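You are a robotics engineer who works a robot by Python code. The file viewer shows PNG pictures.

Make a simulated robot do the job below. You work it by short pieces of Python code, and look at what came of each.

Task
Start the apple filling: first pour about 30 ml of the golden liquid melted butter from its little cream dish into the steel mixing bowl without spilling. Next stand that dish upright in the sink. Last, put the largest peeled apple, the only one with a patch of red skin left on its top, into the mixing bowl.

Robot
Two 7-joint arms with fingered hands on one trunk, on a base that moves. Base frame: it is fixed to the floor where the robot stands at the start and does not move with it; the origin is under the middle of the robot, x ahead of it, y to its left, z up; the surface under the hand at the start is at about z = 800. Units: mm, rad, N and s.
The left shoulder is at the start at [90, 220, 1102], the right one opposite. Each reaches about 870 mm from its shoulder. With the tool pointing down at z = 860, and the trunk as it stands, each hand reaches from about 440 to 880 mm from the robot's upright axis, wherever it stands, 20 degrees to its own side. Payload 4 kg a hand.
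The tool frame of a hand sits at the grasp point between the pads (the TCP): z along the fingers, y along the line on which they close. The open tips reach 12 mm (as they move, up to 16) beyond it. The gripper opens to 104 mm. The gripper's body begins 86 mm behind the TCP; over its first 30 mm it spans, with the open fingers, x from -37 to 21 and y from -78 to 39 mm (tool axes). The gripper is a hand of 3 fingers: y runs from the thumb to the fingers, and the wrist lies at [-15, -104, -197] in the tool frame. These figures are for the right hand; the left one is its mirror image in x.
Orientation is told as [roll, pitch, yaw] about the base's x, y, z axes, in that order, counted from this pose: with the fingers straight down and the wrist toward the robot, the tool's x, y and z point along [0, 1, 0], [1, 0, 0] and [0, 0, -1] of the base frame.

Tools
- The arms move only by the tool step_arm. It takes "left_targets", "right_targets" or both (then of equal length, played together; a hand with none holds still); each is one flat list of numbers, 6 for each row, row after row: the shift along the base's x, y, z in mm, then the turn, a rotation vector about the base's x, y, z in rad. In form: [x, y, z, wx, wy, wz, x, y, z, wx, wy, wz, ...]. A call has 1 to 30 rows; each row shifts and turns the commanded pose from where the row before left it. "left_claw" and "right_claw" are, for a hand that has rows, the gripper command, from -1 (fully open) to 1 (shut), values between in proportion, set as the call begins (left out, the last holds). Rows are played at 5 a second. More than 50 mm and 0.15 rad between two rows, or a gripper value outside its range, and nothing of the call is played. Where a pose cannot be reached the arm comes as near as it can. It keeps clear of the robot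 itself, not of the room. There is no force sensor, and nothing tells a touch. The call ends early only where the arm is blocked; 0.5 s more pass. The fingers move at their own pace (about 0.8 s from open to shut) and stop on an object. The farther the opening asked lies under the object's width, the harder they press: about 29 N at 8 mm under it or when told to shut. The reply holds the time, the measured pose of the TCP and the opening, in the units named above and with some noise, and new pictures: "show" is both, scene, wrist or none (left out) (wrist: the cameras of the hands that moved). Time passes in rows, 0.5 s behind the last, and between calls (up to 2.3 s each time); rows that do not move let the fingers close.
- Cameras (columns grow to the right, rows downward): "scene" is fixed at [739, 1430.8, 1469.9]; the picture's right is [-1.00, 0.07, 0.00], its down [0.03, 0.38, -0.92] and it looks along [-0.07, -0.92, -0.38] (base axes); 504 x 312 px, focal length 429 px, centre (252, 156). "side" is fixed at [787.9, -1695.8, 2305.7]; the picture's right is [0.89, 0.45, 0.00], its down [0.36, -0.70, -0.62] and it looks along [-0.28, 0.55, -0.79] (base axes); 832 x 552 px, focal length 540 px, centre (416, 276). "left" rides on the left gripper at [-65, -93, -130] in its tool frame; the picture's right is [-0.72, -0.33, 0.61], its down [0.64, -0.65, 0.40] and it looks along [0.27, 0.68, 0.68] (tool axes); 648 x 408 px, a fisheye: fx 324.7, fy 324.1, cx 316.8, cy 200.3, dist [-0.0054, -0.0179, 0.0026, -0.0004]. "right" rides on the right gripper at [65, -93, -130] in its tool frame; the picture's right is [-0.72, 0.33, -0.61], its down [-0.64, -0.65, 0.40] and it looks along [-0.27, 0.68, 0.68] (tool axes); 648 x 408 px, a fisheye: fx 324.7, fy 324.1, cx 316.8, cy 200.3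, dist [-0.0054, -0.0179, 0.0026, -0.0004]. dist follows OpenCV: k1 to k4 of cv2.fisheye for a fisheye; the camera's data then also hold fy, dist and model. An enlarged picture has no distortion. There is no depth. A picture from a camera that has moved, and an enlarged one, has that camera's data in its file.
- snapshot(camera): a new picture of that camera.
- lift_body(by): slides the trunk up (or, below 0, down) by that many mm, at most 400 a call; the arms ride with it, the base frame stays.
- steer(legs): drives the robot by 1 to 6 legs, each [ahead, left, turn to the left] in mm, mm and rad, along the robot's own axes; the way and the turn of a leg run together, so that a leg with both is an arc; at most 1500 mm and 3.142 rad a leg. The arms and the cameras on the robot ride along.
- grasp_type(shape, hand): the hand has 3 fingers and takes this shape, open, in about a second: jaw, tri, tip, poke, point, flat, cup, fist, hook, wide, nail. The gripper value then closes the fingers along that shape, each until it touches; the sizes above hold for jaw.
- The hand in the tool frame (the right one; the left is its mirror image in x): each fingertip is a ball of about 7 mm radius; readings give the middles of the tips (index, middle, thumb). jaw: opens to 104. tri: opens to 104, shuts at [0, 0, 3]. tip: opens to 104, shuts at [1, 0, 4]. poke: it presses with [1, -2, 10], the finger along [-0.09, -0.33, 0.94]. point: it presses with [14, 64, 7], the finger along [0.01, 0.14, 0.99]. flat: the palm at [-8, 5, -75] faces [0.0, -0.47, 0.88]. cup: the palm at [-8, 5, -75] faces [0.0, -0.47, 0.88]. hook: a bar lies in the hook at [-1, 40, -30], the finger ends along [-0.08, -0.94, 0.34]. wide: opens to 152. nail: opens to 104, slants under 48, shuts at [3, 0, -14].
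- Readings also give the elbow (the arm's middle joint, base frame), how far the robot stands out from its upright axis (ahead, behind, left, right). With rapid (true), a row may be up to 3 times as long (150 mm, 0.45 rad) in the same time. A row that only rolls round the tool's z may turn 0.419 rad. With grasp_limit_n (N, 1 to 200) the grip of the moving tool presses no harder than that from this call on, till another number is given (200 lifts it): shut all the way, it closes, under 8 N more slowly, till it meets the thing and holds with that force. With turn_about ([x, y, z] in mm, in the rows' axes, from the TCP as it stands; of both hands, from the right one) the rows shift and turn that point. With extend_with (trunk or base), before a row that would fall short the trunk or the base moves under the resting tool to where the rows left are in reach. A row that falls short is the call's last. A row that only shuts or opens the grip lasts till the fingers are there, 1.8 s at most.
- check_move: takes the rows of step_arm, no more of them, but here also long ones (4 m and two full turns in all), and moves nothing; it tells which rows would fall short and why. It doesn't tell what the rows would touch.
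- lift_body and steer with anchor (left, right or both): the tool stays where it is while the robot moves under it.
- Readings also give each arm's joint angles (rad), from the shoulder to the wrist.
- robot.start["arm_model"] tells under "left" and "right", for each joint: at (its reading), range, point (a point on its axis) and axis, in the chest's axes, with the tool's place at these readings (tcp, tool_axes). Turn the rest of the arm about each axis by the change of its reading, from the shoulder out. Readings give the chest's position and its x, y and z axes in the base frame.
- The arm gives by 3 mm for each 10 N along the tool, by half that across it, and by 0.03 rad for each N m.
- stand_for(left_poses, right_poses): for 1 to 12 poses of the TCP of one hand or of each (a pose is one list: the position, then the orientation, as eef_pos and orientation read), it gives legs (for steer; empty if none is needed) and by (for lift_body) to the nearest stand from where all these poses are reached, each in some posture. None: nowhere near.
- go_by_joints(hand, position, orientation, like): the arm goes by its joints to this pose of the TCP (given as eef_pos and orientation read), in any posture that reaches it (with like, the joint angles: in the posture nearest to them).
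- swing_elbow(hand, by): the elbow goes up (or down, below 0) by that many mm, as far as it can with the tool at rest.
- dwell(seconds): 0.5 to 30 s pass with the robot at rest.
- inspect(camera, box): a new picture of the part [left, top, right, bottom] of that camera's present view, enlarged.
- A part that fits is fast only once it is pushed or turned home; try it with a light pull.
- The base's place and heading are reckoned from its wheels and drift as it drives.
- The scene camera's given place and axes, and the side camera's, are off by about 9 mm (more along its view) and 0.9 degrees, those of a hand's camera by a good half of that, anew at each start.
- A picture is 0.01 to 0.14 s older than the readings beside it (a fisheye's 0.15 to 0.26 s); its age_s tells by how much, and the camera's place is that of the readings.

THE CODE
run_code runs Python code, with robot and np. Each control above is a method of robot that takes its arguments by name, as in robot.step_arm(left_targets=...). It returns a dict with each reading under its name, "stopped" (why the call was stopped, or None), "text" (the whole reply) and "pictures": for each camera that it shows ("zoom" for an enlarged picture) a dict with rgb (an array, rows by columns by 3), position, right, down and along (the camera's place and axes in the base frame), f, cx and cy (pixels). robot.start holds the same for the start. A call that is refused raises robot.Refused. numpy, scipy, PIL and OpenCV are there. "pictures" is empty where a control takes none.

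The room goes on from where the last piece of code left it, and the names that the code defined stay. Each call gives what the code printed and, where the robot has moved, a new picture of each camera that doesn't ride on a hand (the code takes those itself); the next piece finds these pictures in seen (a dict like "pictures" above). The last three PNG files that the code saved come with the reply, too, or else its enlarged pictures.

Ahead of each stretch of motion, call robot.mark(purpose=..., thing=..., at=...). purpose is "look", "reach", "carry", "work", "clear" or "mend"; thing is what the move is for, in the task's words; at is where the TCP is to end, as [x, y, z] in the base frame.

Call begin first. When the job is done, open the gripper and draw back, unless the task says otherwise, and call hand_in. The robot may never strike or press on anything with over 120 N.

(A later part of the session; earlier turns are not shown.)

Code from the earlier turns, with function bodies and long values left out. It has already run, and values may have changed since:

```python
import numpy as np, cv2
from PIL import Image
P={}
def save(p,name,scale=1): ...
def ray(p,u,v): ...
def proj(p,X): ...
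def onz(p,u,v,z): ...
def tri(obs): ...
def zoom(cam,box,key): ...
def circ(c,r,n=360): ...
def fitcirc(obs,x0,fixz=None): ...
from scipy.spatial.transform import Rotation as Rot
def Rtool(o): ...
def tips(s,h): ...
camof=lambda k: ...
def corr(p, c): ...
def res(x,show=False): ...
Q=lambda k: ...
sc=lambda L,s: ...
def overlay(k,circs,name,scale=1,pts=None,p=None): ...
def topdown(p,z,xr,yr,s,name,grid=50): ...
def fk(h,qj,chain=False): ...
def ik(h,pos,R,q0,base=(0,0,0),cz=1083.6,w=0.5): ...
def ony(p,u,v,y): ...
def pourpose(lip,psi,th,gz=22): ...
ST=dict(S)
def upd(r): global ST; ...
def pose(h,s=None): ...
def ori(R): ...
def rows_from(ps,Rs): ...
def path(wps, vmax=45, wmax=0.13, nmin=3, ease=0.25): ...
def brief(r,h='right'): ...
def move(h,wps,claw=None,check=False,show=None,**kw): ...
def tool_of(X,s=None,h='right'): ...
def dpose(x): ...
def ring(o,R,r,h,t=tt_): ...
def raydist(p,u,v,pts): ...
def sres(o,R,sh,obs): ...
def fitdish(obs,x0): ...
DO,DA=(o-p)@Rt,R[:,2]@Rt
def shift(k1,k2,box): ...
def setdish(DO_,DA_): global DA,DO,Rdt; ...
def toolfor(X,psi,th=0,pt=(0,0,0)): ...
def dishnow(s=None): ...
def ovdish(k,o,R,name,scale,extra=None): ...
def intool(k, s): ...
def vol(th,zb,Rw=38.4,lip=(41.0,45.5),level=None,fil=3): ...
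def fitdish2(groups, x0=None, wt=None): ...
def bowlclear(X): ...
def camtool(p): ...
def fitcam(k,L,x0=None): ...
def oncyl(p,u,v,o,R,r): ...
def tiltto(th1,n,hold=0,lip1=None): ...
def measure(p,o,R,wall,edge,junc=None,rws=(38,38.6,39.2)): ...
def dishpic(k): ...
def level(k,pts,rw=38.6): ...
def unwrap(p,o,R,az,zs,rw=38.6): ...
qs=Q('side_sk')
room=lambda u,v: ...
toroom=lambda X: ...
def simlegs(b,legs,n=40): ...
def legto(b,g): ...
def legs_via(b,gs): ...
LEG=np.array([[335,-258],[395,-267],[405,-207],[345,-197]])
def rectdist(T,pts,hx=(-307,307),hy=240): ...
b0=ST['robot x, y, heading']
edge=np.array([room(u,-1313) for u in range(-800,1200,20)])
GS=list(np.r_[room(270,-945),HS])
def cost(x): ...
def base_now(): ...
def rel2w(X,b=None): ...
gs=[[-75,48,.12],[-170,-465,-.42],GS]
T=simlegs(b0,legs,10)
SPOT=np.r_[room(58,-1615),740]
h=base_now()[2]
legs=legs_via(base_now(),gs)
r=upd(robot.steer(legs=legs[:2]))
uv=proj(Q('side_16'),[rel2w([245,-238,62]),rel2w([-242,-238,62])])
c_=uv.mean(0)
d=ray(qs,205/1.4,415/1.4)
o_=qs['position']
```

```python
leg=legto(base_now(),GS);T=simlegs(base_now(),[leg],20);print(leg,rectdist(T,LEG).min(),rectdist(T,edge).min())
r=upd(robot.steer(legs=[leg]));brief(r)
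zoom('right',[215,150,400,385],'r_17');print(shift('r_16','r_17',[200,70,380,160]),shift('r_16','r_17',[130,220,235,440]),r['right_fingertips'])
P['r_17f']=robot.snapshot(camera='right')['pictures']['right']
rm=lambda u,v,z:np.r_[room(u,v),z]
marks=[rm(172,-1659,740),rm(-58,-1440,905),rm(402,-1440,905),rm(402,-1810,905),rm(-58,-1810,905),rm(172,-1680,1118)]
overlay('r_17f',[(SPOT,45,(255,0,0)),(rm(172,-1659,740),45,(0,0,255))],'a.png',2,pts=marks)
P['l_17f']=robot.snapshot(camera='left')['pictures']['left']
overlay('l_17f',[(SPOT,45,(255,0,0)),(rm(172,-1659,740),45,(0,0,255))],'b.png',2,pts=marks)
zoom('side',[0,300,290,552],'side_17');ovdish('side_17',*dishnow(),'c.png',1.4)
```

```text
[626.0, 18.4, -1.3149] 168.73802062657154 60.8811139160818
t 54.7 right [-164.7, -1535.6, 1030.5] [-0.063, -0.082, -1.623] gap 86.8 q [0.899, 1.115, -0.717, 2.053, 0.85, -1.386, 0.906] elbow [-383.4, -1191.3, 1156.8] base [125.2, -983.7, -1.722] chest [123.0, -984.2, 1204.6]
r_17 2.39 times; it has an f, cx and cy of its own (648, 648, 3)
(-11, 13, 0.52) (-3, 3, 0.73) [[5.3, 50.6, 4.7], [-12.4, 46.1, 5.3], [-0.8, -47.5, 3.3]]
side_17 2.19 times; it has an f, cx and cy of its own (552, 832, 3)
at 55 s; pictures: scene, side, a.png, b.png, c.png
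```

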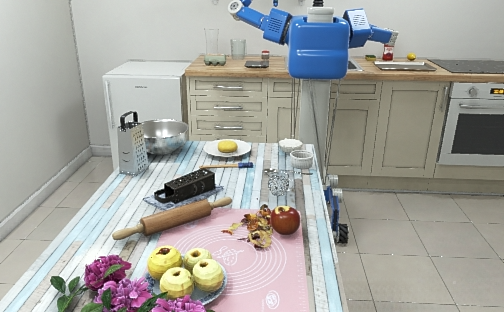

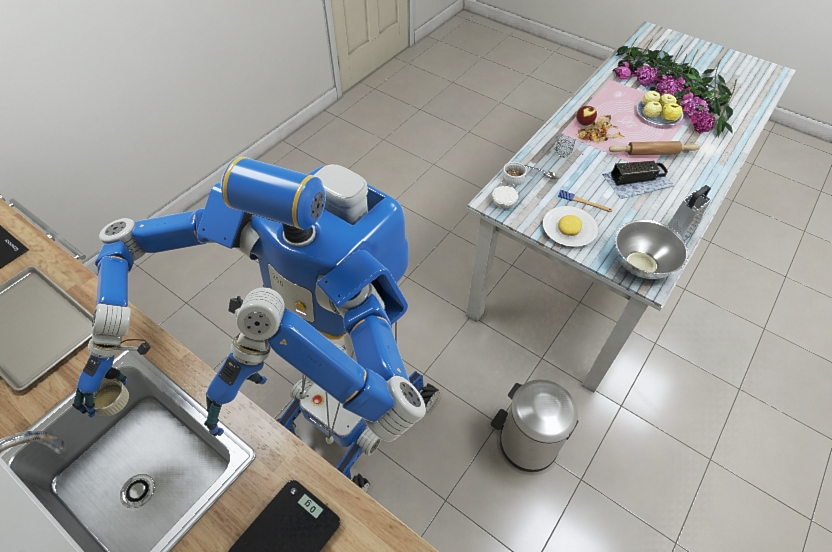

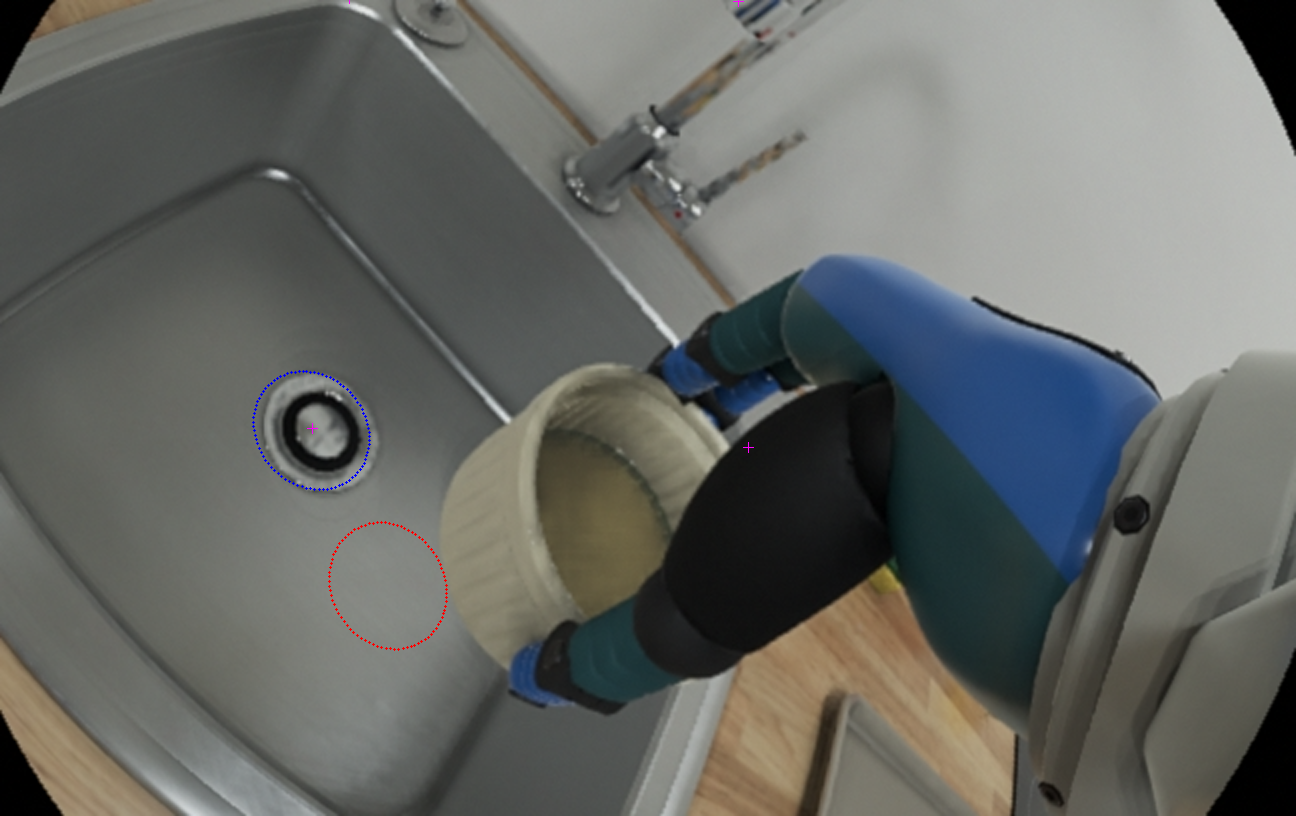

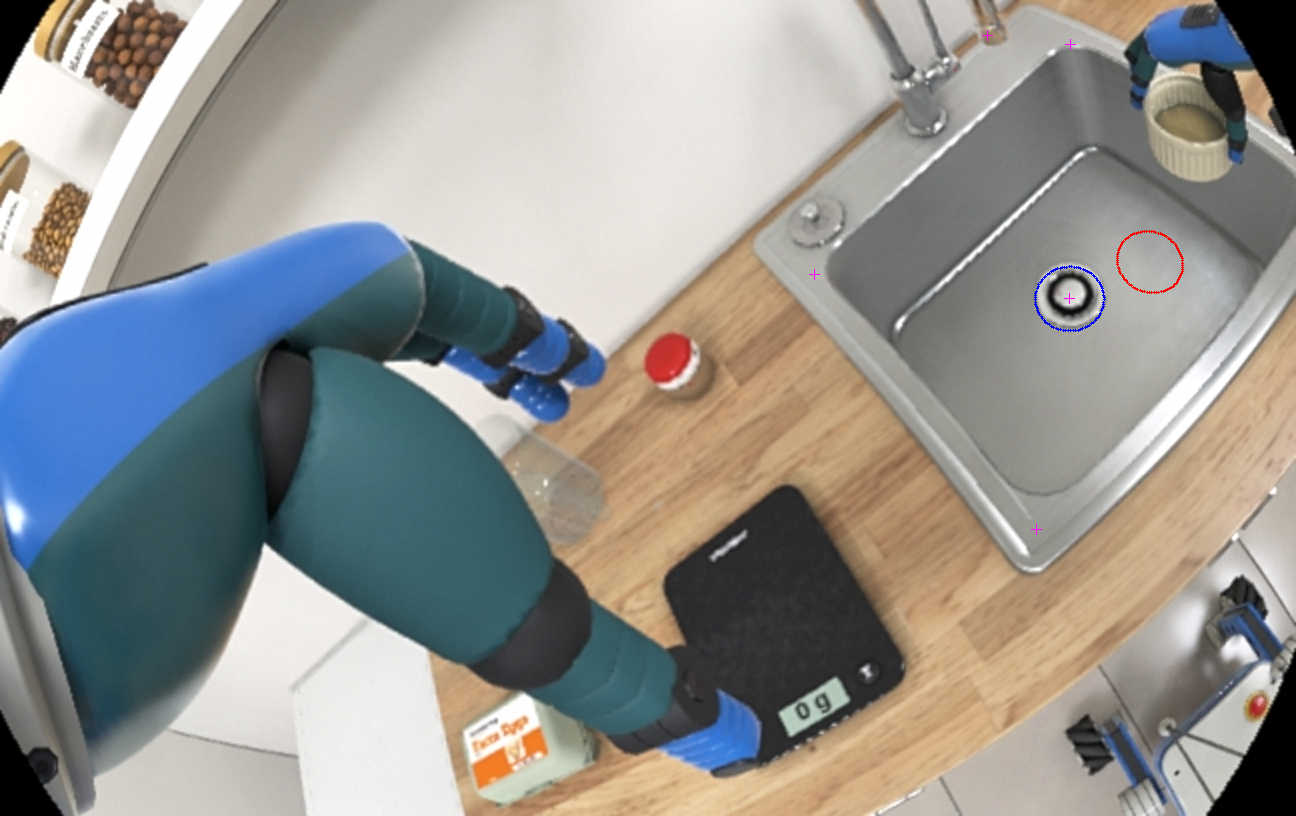

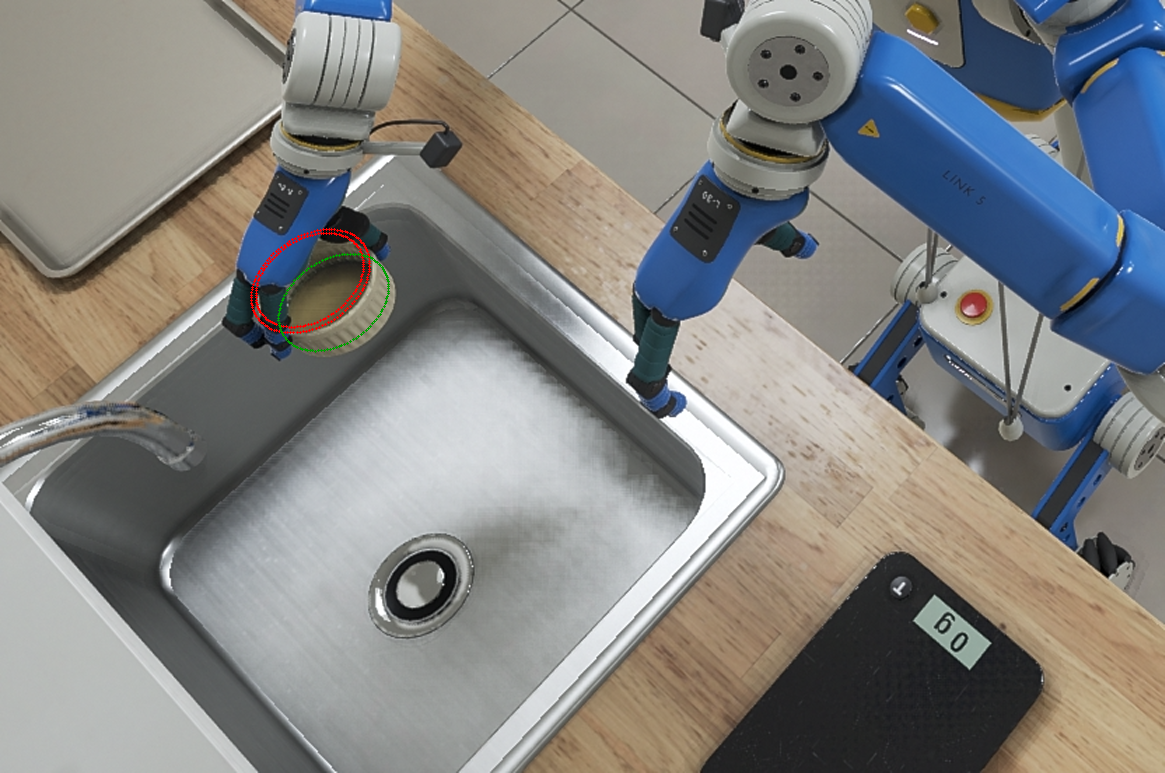

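```python
zoom('right',[120,175,200,255],'r_dr');zoom('left',[505,120,565,180],'l_dr');zoom('side',[110,465,165,515],'side_dr')
Image.fromarray(np.concatenate([P['r_dr']['rgb'],P['l_dr']['rgb']],1).astype(np.uint8)).save('a.png');save(P['side_dr'],'b.png');save(P['r_17'],'c.png',1.5)
```

```text
r_dr 6.07 times; it has an f, cx and cy of its own (648, 648, 3)
l_dr 5.79 times; it has an f, cx and cy of its own (648, 648, 3)
side_dr 11.04 times; it has an f, cx and cy of its own (552, 832, 3)
at 55 s; pictures: a.png, b.png, c.png
```

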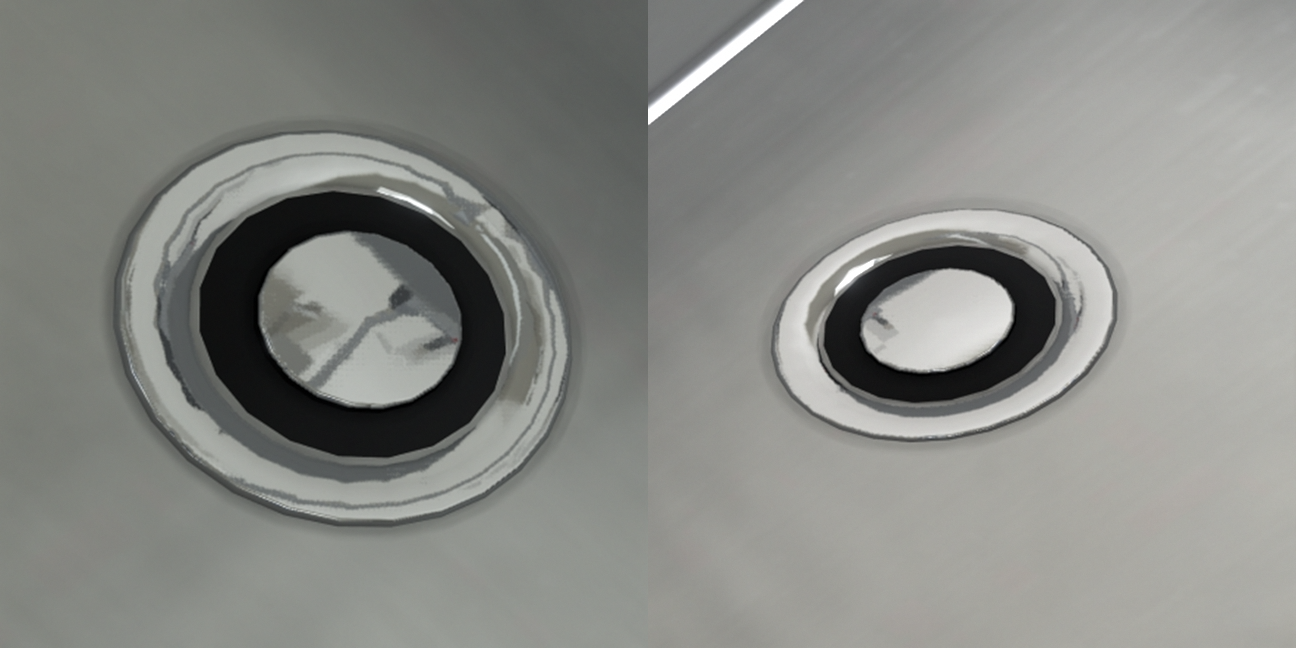

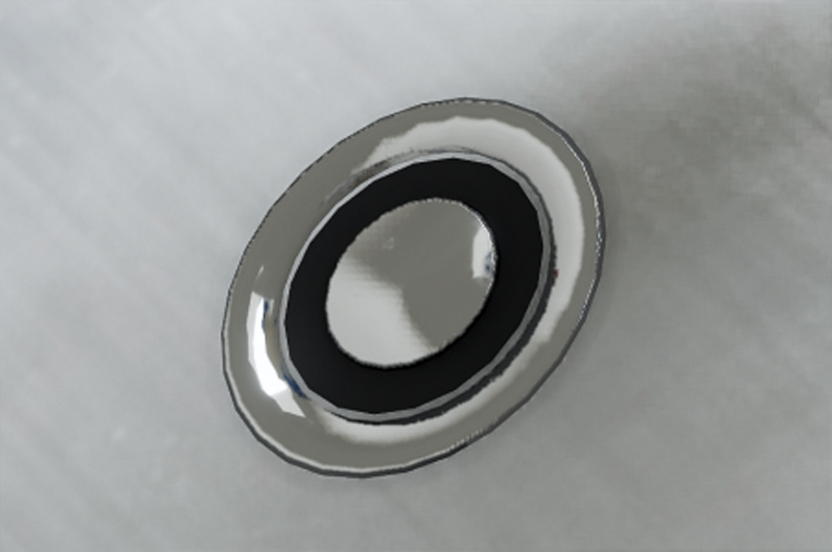

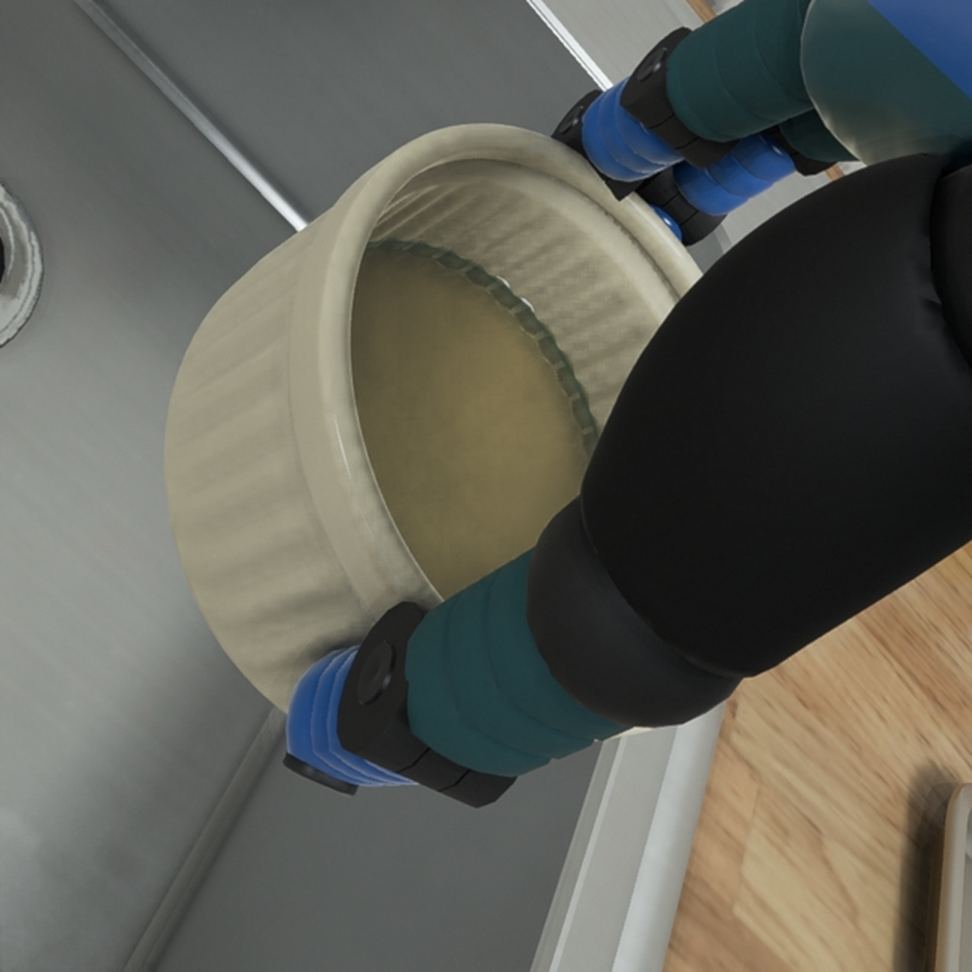

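```python
dr_r=[(330,130),(230,146),(150,205),(114,305),(150,415),(240,495),(365,527),(480,500),(550,440),(573,345),(540,250),(450,168)]
dr_l=[(u-648,v) for u,v in [(970,208),(880,226),(800,281),(771,350),(800,405),(920,441),(1010,425),(1090,365),(1118,300),(1090,245)]]
dr_s=[(470,97),(380,118),(290,185),(221,335),(260,445),(350,477),(470,445),(560,362),(605,240),(570,137)]
print(fitcirc([(Q('r_dr'),dr_r),(Q('l_dr'),dr_l)],[-90,-1665,740,45]))
print(fitcirc([(Q('r_dr'),dr_r),(Q('l_dr'),dr_l),(Q('side_dr'),dr_s)],[-90,-1665,740,45]))
for z in (730,740,750):print(z,[fitcirc([(Q(k),pts)],[-90,-1665,740,45],fixz=z)[0][[0,1,3]] for k,pts in [('r_dr',dr_r),('l_dr',dr_l),('side_dr',dr_s)]])
q=Q('r_17f')
print('front wall top',[toroom(onz(q,u/2,v/2,905)).round() for u,v in [(30,520),(150,680),(300,800)]],'left wall top',[toroom(onz(q,u/2,v/2,905)).round() for u,v in [(668,690),(625,810)]],'floor left edge',[toroom(onz(q,u/2,v/2,740)).round() for u,v in [(495,685),(430,790)]])
for k in ('r_14',):pass
L17=[('top',sc([(480,123),(412,140),(357,184),(550,137),(650,210),(700,275),(351,335),(365,237),(357,410),(389,510),(443,598)],1.5)),('bot',sc([(164,465),(172,395),(199,324),(184,577),(227,657),(283,711)],1.5)),('band',sc([(290,380),(303,480),(335,562),(372,620)],1.5))]
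o17,R17=fitcam('r_17',L17);p,Rt=pose('right');print(((o17-p)@Rt).round(1),(R17[:,2]@Rt).round(3),DO,DA,camtool(P['r_17'])[0],p)
```

```text
(array([  -96.7, -1669.9,   735.4,    46. ]), array([ 0.9,  0.5, -0. , -0.3, -0.7, -0.6, -0.4,  0. ,  1.2,  1. ,  0.5,
        0.1, -0.6, -1. , -1.5, -0.3, -0. ,  0.3,  1.1, -0.5,  0.3, -0. ]))
(array([  -94.7, -1667.8,   737.1,    45.9]), array([ 0.4, -0.9, -2.2, -2.7, -2.6, -1.6, -0.3,  1.2,  3. ,  3. ,  2.2,
        0.8,  0.9,  0.6, -0.3, -0.1, -0.8, -1.4, -0.7, -1.7, -0.1,  0.4,
        1.4, -0.9, -3.4, -4.7, -2.9, -1.1,  2. ,  3.9,  4.7,  3.8]))
730 [array([  -97. , -1673.6,    46.8]), array([  -98.9, -1671.5,    46.1]), array([  -95.1, -1664.7,    46.2])]
740 [array([  -96.8, -1668. ,    45.7]), array([  -94.2, -1667.2,    45.4]), array([  -89.5, -1664.9,    45.9])]
750 [array([  -96.6, -1662.4,    44.6]), array([  -89.5, -1663. ,    44.8]), array([  -83.9, -1665. ,    45.6])]
front wall top [array([  209., -1447.]), array([  138., -1442.]), array([   69., -1445.])] left wall top [array([  -65., -1598.]), array([  -69., -1525.])] floor left edge [array([  -48., -1609.]), array([  -46., -1514.])]
d [1.5 0.  2.8] [-0.22 -0.07] rms 0.2 tilt 0.41
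[-5.5 -0.5 30.9] [-0.056  0.085 -0.995] [-6.30140963 -3.96758348 28.9702396 ] [-0.0604769   0.08208326 -0.99478886] [ -165.47310671 -1539.07300555  1031.65586782] [ -164.7 -1535.6  1030.5]
at 55 s; pictures: none, as the robot has not moved
```

```python
setdish([-5.8,-1.5,30.7],[-.058,.084,-.995])
SPOT=np.r_[room(55,-1615),735];h=base_now()[2]+.1
w=[toolfor(np.r_[room(58,-1606),915],h),toolfor(SPOT+[0,0,100],h),toolfor(SPOT+[0,0,20],h)]
move('right',w+[toolfor(SPOT,h)],check=True)
q_=np.array(ST['right_joint angles'])
for p,R in w+[toolfor(SPOT,h)]:
    q_,e,mg=ik('right',p,R,q_,base_now(),1204);ch=fk('right',q_,True)[2];print([(toroom(rel2w(c)).round().tolist(),int(c[2]+1204)) for c in ch[[3,5]]])
r=move('right',w,vmax=36,ease=.3)
P['r_18f']=robot.snapshot(camera='right')['pictures']['right']
DRN=np.array([-96.7,-1669.9,735.4])
overlay('r_18f',[(SPOT,43,(255,0,0)),(DRN,46,(0,0,255))],'a.png',2)
zoom('left',[520,70,648,190],'l_18');ovdish('l_18',*dishnow(),'b.png',1.5,extra=[(circ(SPOT,43,90),(0,0,255)),(circ(DRN,46,90),(0,0,255))])
zoom('side',[40,320,220,520],'side_18');save(P['side_18'],'c.png',1.4)
```

```text
9 every row is in reach
right fingertips at the last pose, as now bent (base frame): [[-187.0, -1654.0, 765.0], [-204.0, -1648.0, 765.0], [-188.0, -1555.0, 758.0]]
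[([-168.0, -1247.0], 1114), ([50.0, -1483.0], 1133)]
[([-154.0, -1242.0], 1079), ([47.0, -1492.0], 1053)]
[([-134.0, -1236.0], 1044), ([47.0, -1492.0], 973)]
[([-127.0, -1234.0], 1035), ([47.0, -1492.0], 953)]
t 57.3 right [-188.9, -1601.8, 785.0] [-0.063, -0.082, -1.623] gap 86.7 q [0.682, 0.796, -0.913, 1.48, 0.471, -0.88, 0.826] elbow [-327.1, -1195.7, 1040.1] base [125.2, -983.7, -1.721] chest [123.3, -983.8, 1204.7]
l_18 0.95 times; it has an f, cx and cy of its own (648, 648, 3)
side_18 2.76 times; it has an f, cx and cy of its own (552, 832, 3)
at 57 s; pictures: scene, side, a.png, b.png, c.png
```

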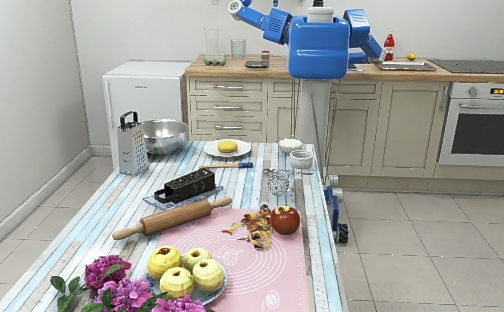

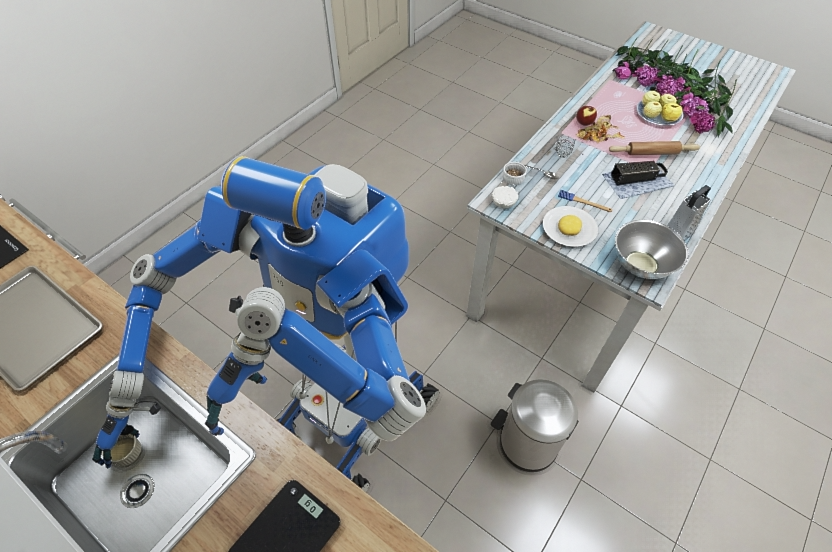

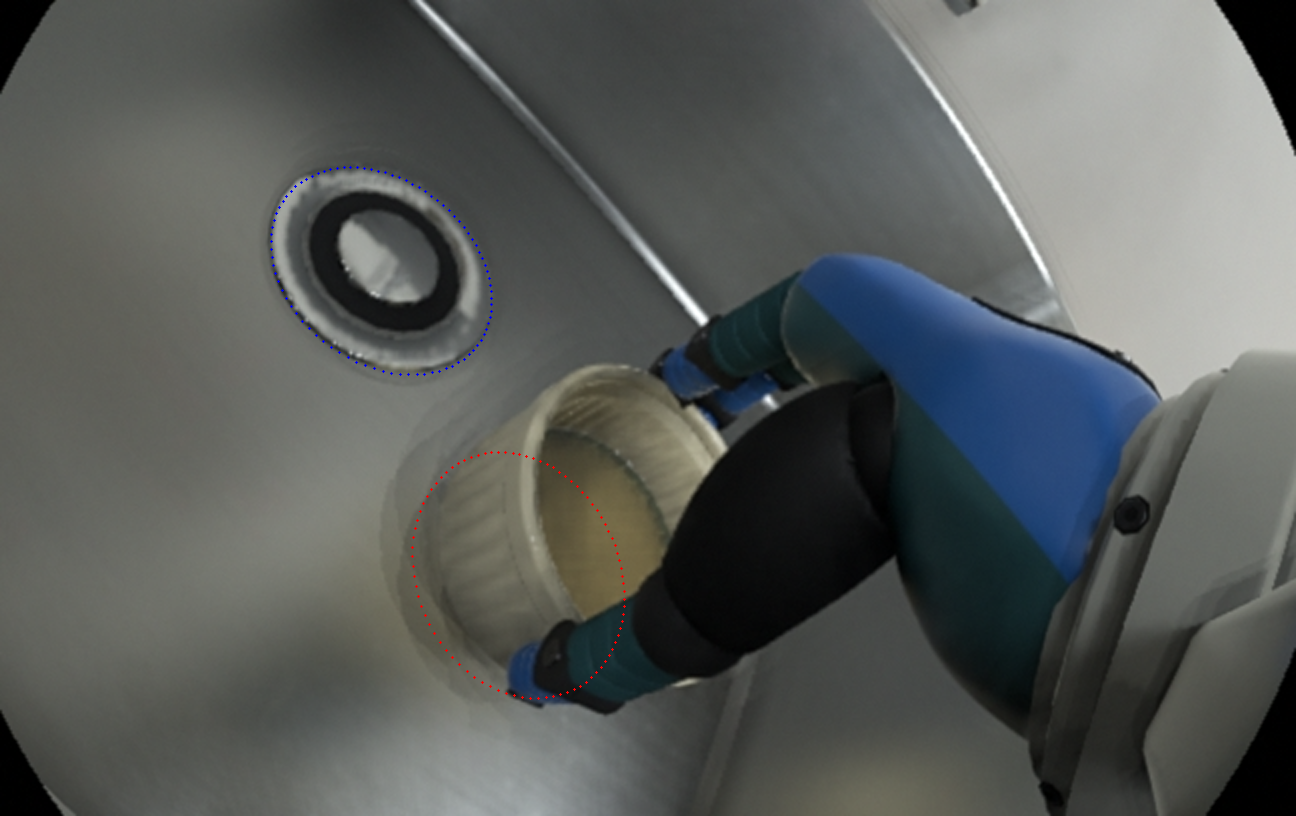

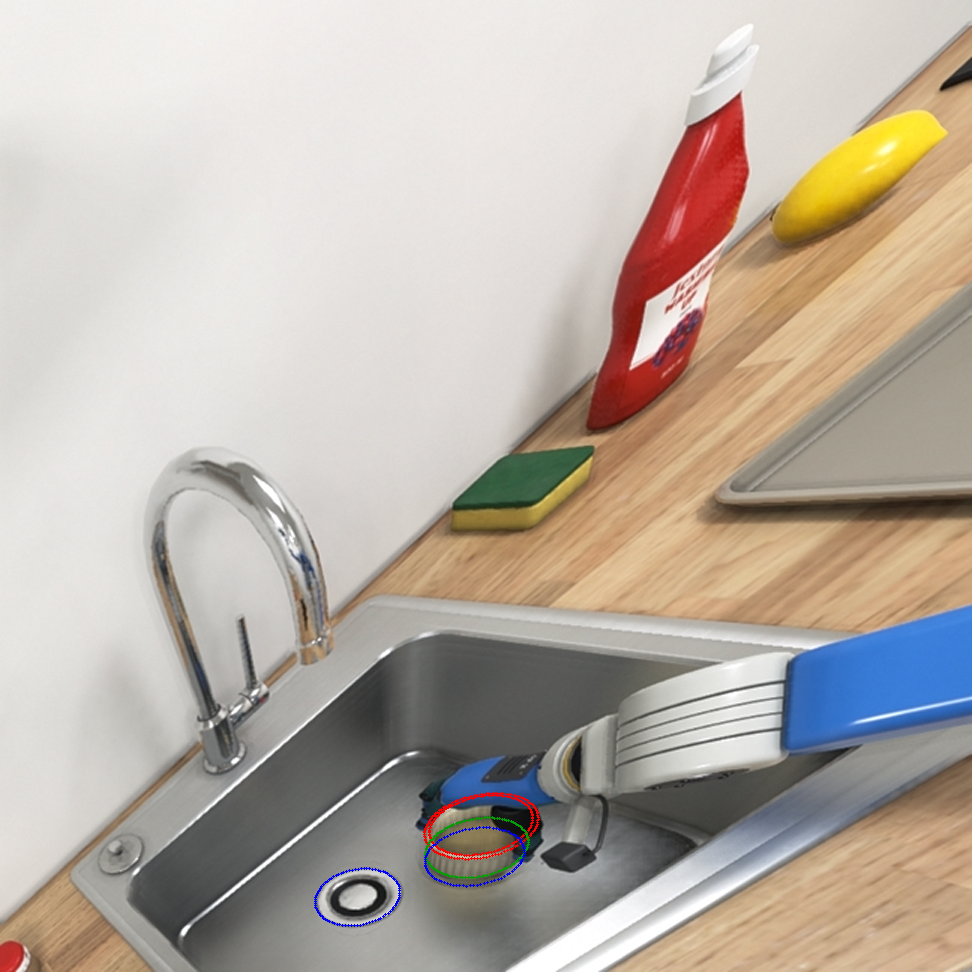

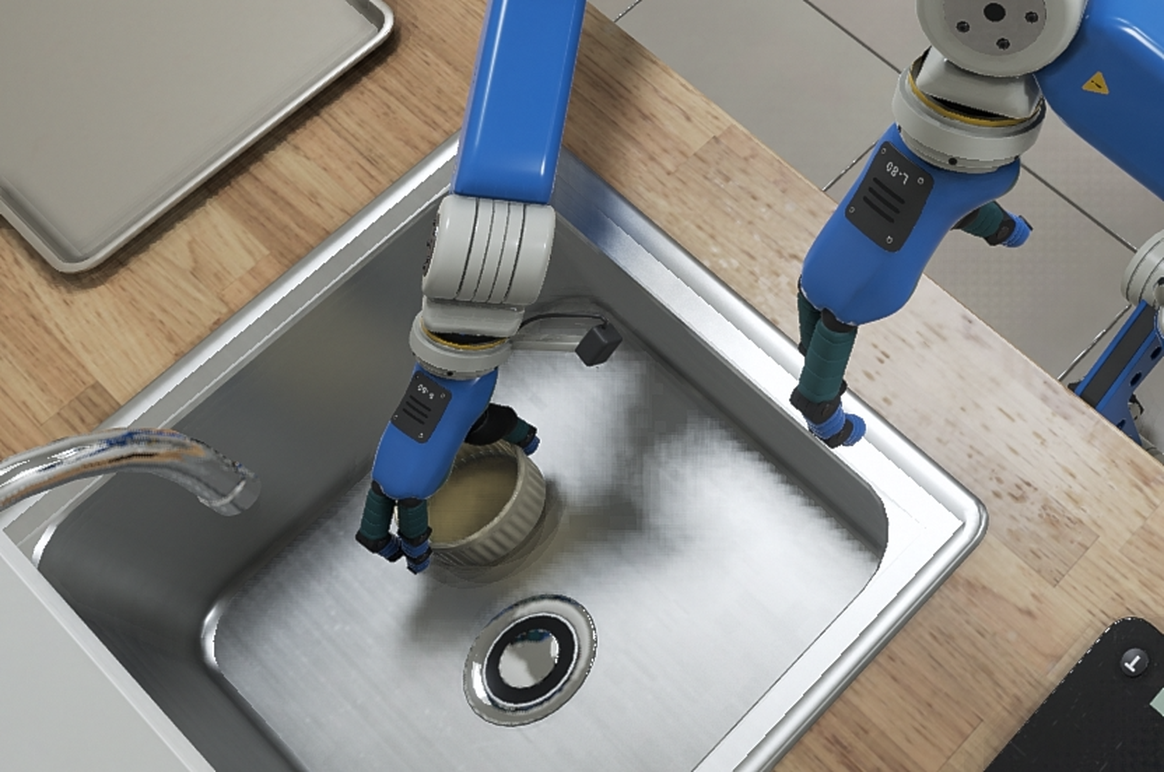

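```python
zoom('right',[215,150,400,385],'r_18')
p,R=pose('right')
r=upd(robot.step_arm(right_targets=[0,0,-5,0,0,0, 0,0,-7,0,0,0, 0,0,-5,0,0,0, 0,0,-3,0,0,0, 0,0,-1.5,0,0,0]));brief(r);print(r['right_fingertips'])
zoom('right',[215,150,400,385],'r_19');print(shift('r_18','r_19',[200,70,380,160]),shift('r_18','r_19',[130,220,235,440]))
Image.fromarray(np.concatenate([P['r_18']['rgb'],P['r_19']['rgb']],1).astype(np.uint8)).save('a.png')
zoom('side',[90,415,165,490],'side_19');save(P['side_19'],'b.png',1.2)
zoom('left',[550,105,600,155],'l_19');save(P['l_19'],'c.png',1.2)
```

```text
r_18 2.39 times; it has an f, cx and cy of its own (648, 648, 3)
t 58.5 right [-188.0, -1602.8, 771.3] [-0.063, -0.084, -1.622] gap 86.7 q [0.674, 0.768, -0.918, 1.436, 0.452, -0.85, 0.822] elbow [-317.3, -1201.3, 1034.8] base [125.2, -983.7, -1.721] chest [124.6, -980.9, 1204.8]
[[5.1, 52.1, 4.4], [-10.7, 46.9, 5.1], [-1.1, -47.7, 3.0]]
r_19 2.39 times; it has an f, cx and cy of its own (648, 648, 3)
(1, 0, 0.95) (3, 1, 0.97)
side_19 7.36 times; it has an f, cx and cy of its own (552, 832, 3)
l_19 5.05 times; it has an f, cx and cy of its own (648, 648, 3)
at 59 s; pictures: scene, side, a.png, b.png, c.png
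```

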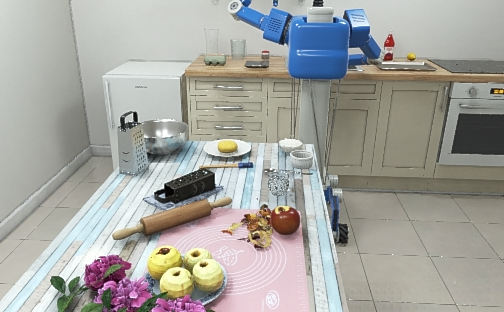

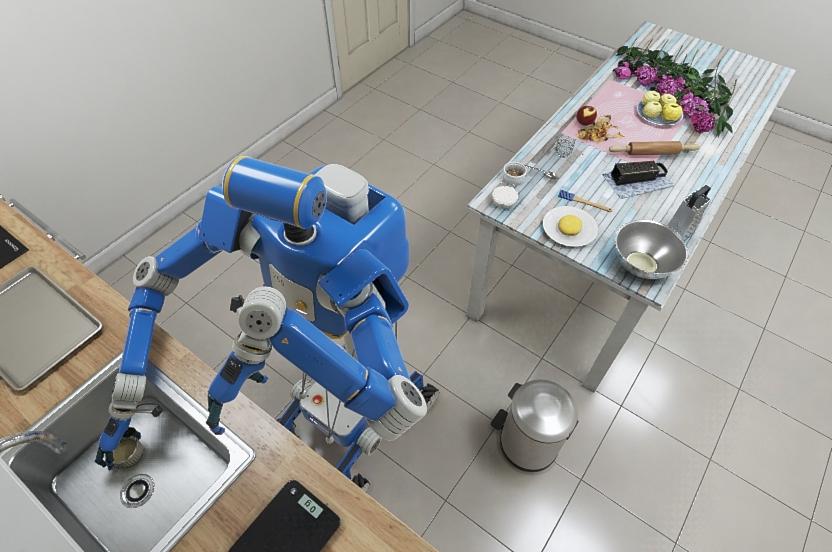

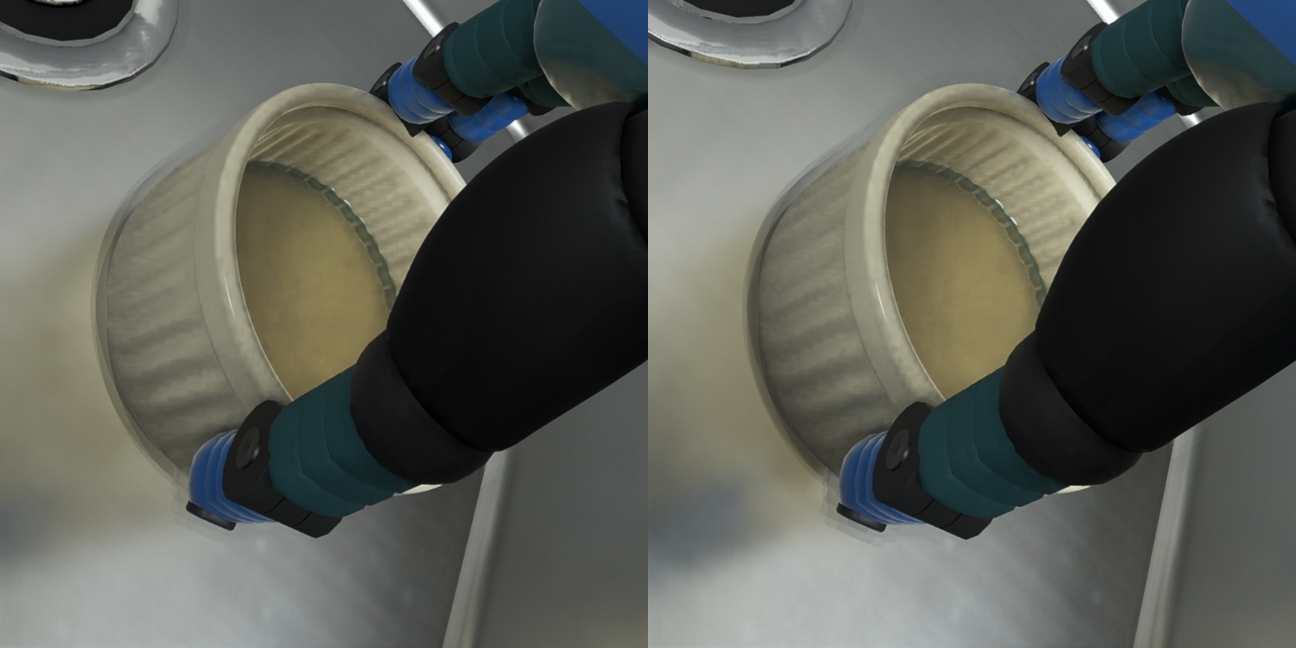

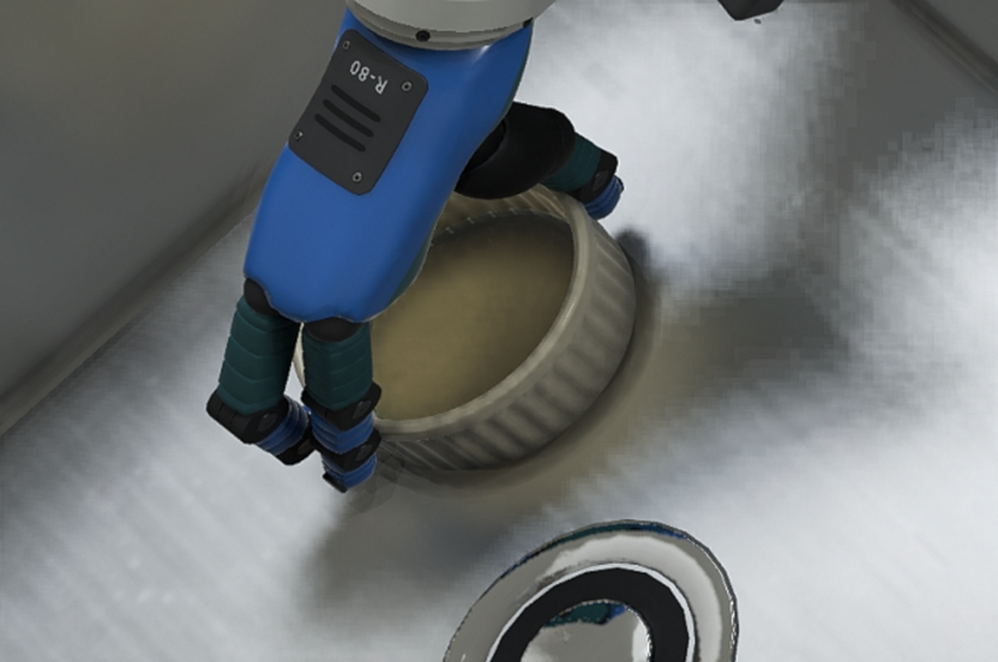

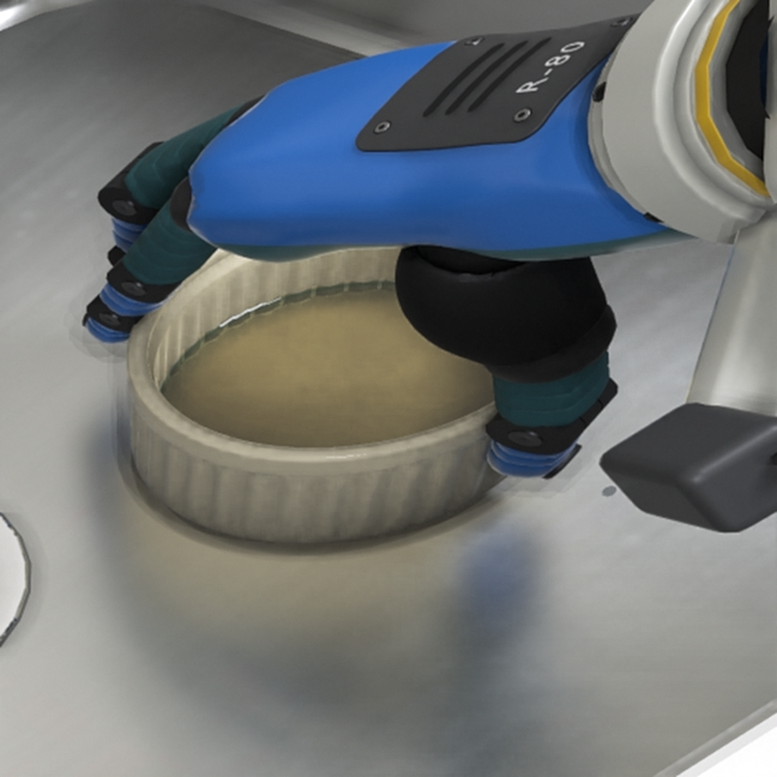

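```python
z0=ST['right_eef_pos'][2]
r=upd(robot.step_arm(right_targets=[0,0,5,0,0,0]));brief(r)
zoom('right',[215,150,400,385],'r_20');print(shift('r_18','r_20',[200,70,380,160]),shift('r_18','r_20',[130,220,235,440]))
print('rose by',r['right_eef_pos'][2]-z0, 'camera-based z',[camtool(P[k])[0].round(1) for k in ('r_18','r_19','r_20')])
if r['right_eef_pos'][2]-z0<2.5:
    robot.mark(purpose='clear',thing='little cream dish in the sink',at=[float(round(x)) for x in np.r_[room(70,-1520),1020]])
    r=upd(robot.step_arm(right_targets=[0,0,0,0,0,0],right_claw=-1));brief(r);print(r['right_fingertips'])
    zoom('right',[215,150,400,385],'r_21');print(shift('r_20','r_21',[200,70,380,160]),shift('r_20','r_21',[130,220,235,440]))
    Image.fromarray(np.concatenate([P['r_20']['rgb'],P['r_21']['rgb']],1).astype(np.uint8)).save('a.png')
zoom('side',[90,415,165,490],'side_21');save(P['side_21'],'b.png',1.2)
```

```text
t 59.1 right [-188.1, -1602.6, 771.7] [-0.063, -0.079, -1.622] gap 86.7 q [0.674, 0.771, -0.916, 1.443, 0.454, -0.855, 0.822] elbow [-320.6, -1197.6, 1036.9] base [125.2, -983.5, -1.721] chest [124.1, -982.8, 1203.7]
r_20 2.39 times; it has an f, cx and cy of its own (648, 648, 3)
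(0, 1, 0.96) (2, 2, 0.96)
rose by 0.40000000000009095 camera-based z [array([ -191. , -1604.9,   785.9]), array([ -190.1, -1605.8,   773.3]), array([ -190.9, -1604.5,   772.5])]
t 61.0 right [-190.3, -1601.3, 770.3] [-0.062, -0.083, -1.62] gap 101.7 q [0.668, 0.771, -0.916, 1.44, 0.449, -0.848, 0.826] elbow [-323.5, -1199.3, 1034.3] base [125.2, -983.6, -1.721] chest [123.9, -982.9, 1203.8]
[[5.9, 59.9, 3.1], [-10.7, 59.2, 4.0], [0.4, -59.6, 2.3]]
r_21 2.39 times; it has an f, cx and cy of its own (648, 648, 3)
(3, -4, 0.95) (4, 0, 0.98)
side_21 7.36 times; it has an f, cx and cy of its own (552, 832, 3)
at 61 s; pictures: scene, side, a.png, b.png
```

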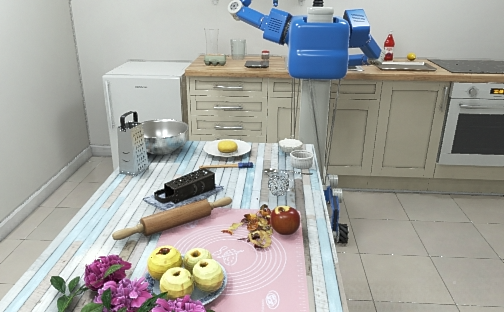

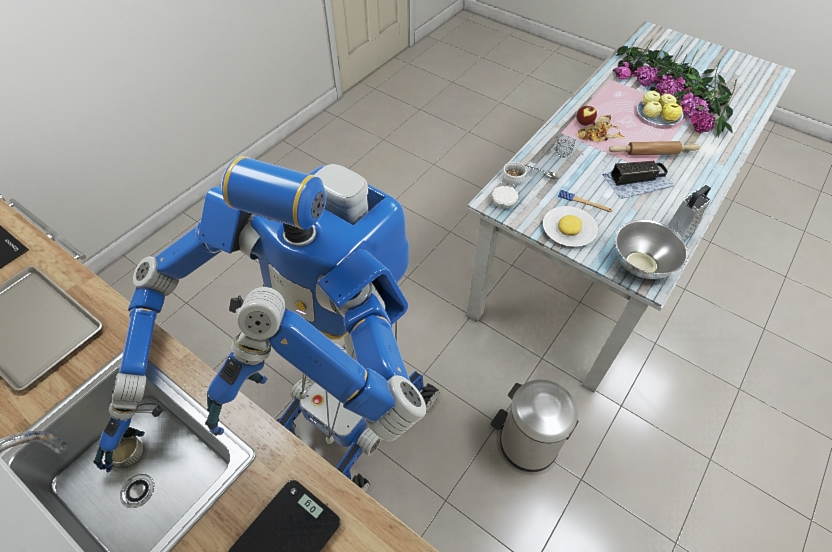

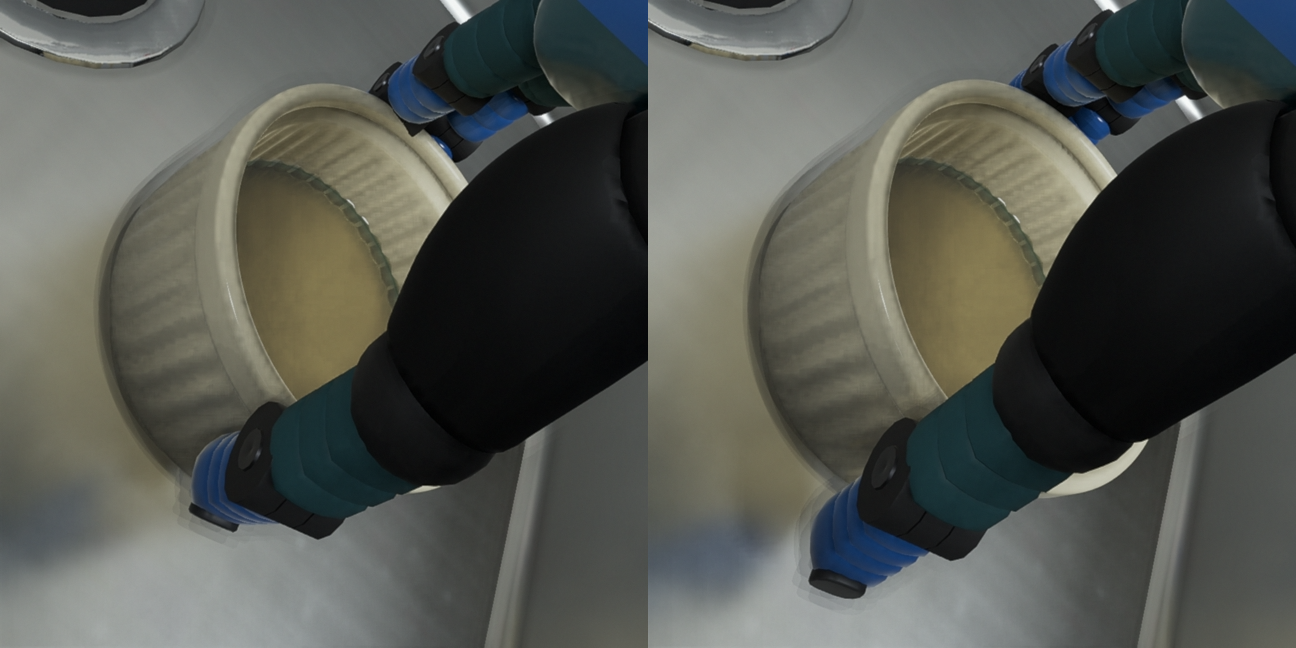

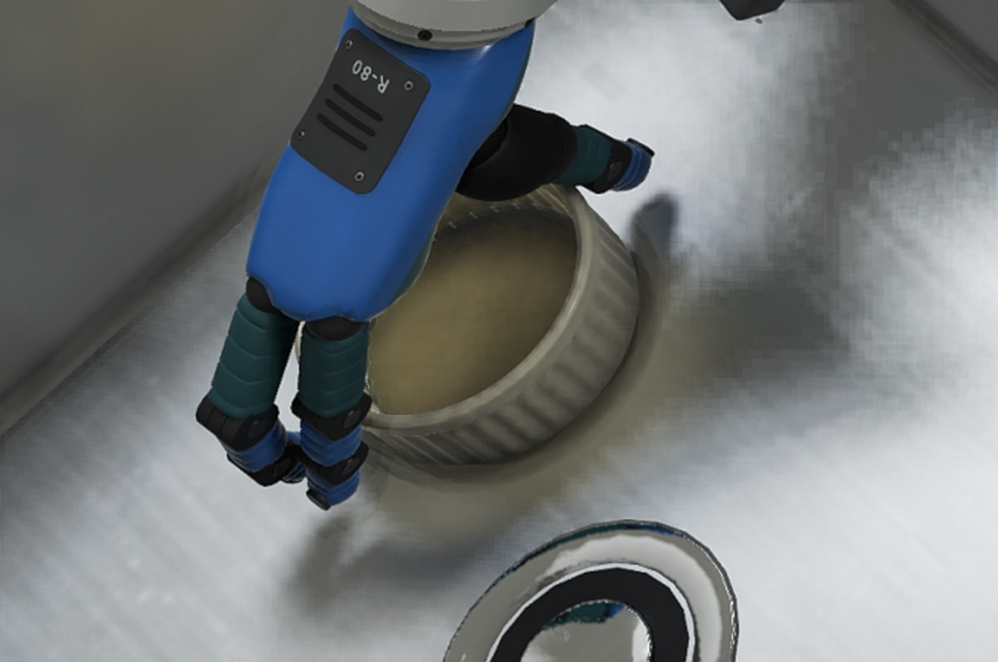

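```python
zoom('scene',[140,235,232,308],'scene_app');zoom('side',[632,84,692,132],'side_app')
save(P['scene_app'],'a.png',2.4);save(P['side_app'],'b.png',1.3)
```

```text
scene_app 4.27 times; it has an f, cx and cy of its own (312, 504, 3)
side_app 11.50 times; it has an f, cx and cy of its own (552, 832, 3)
at 61 s; pictures: a.png, b.png
```

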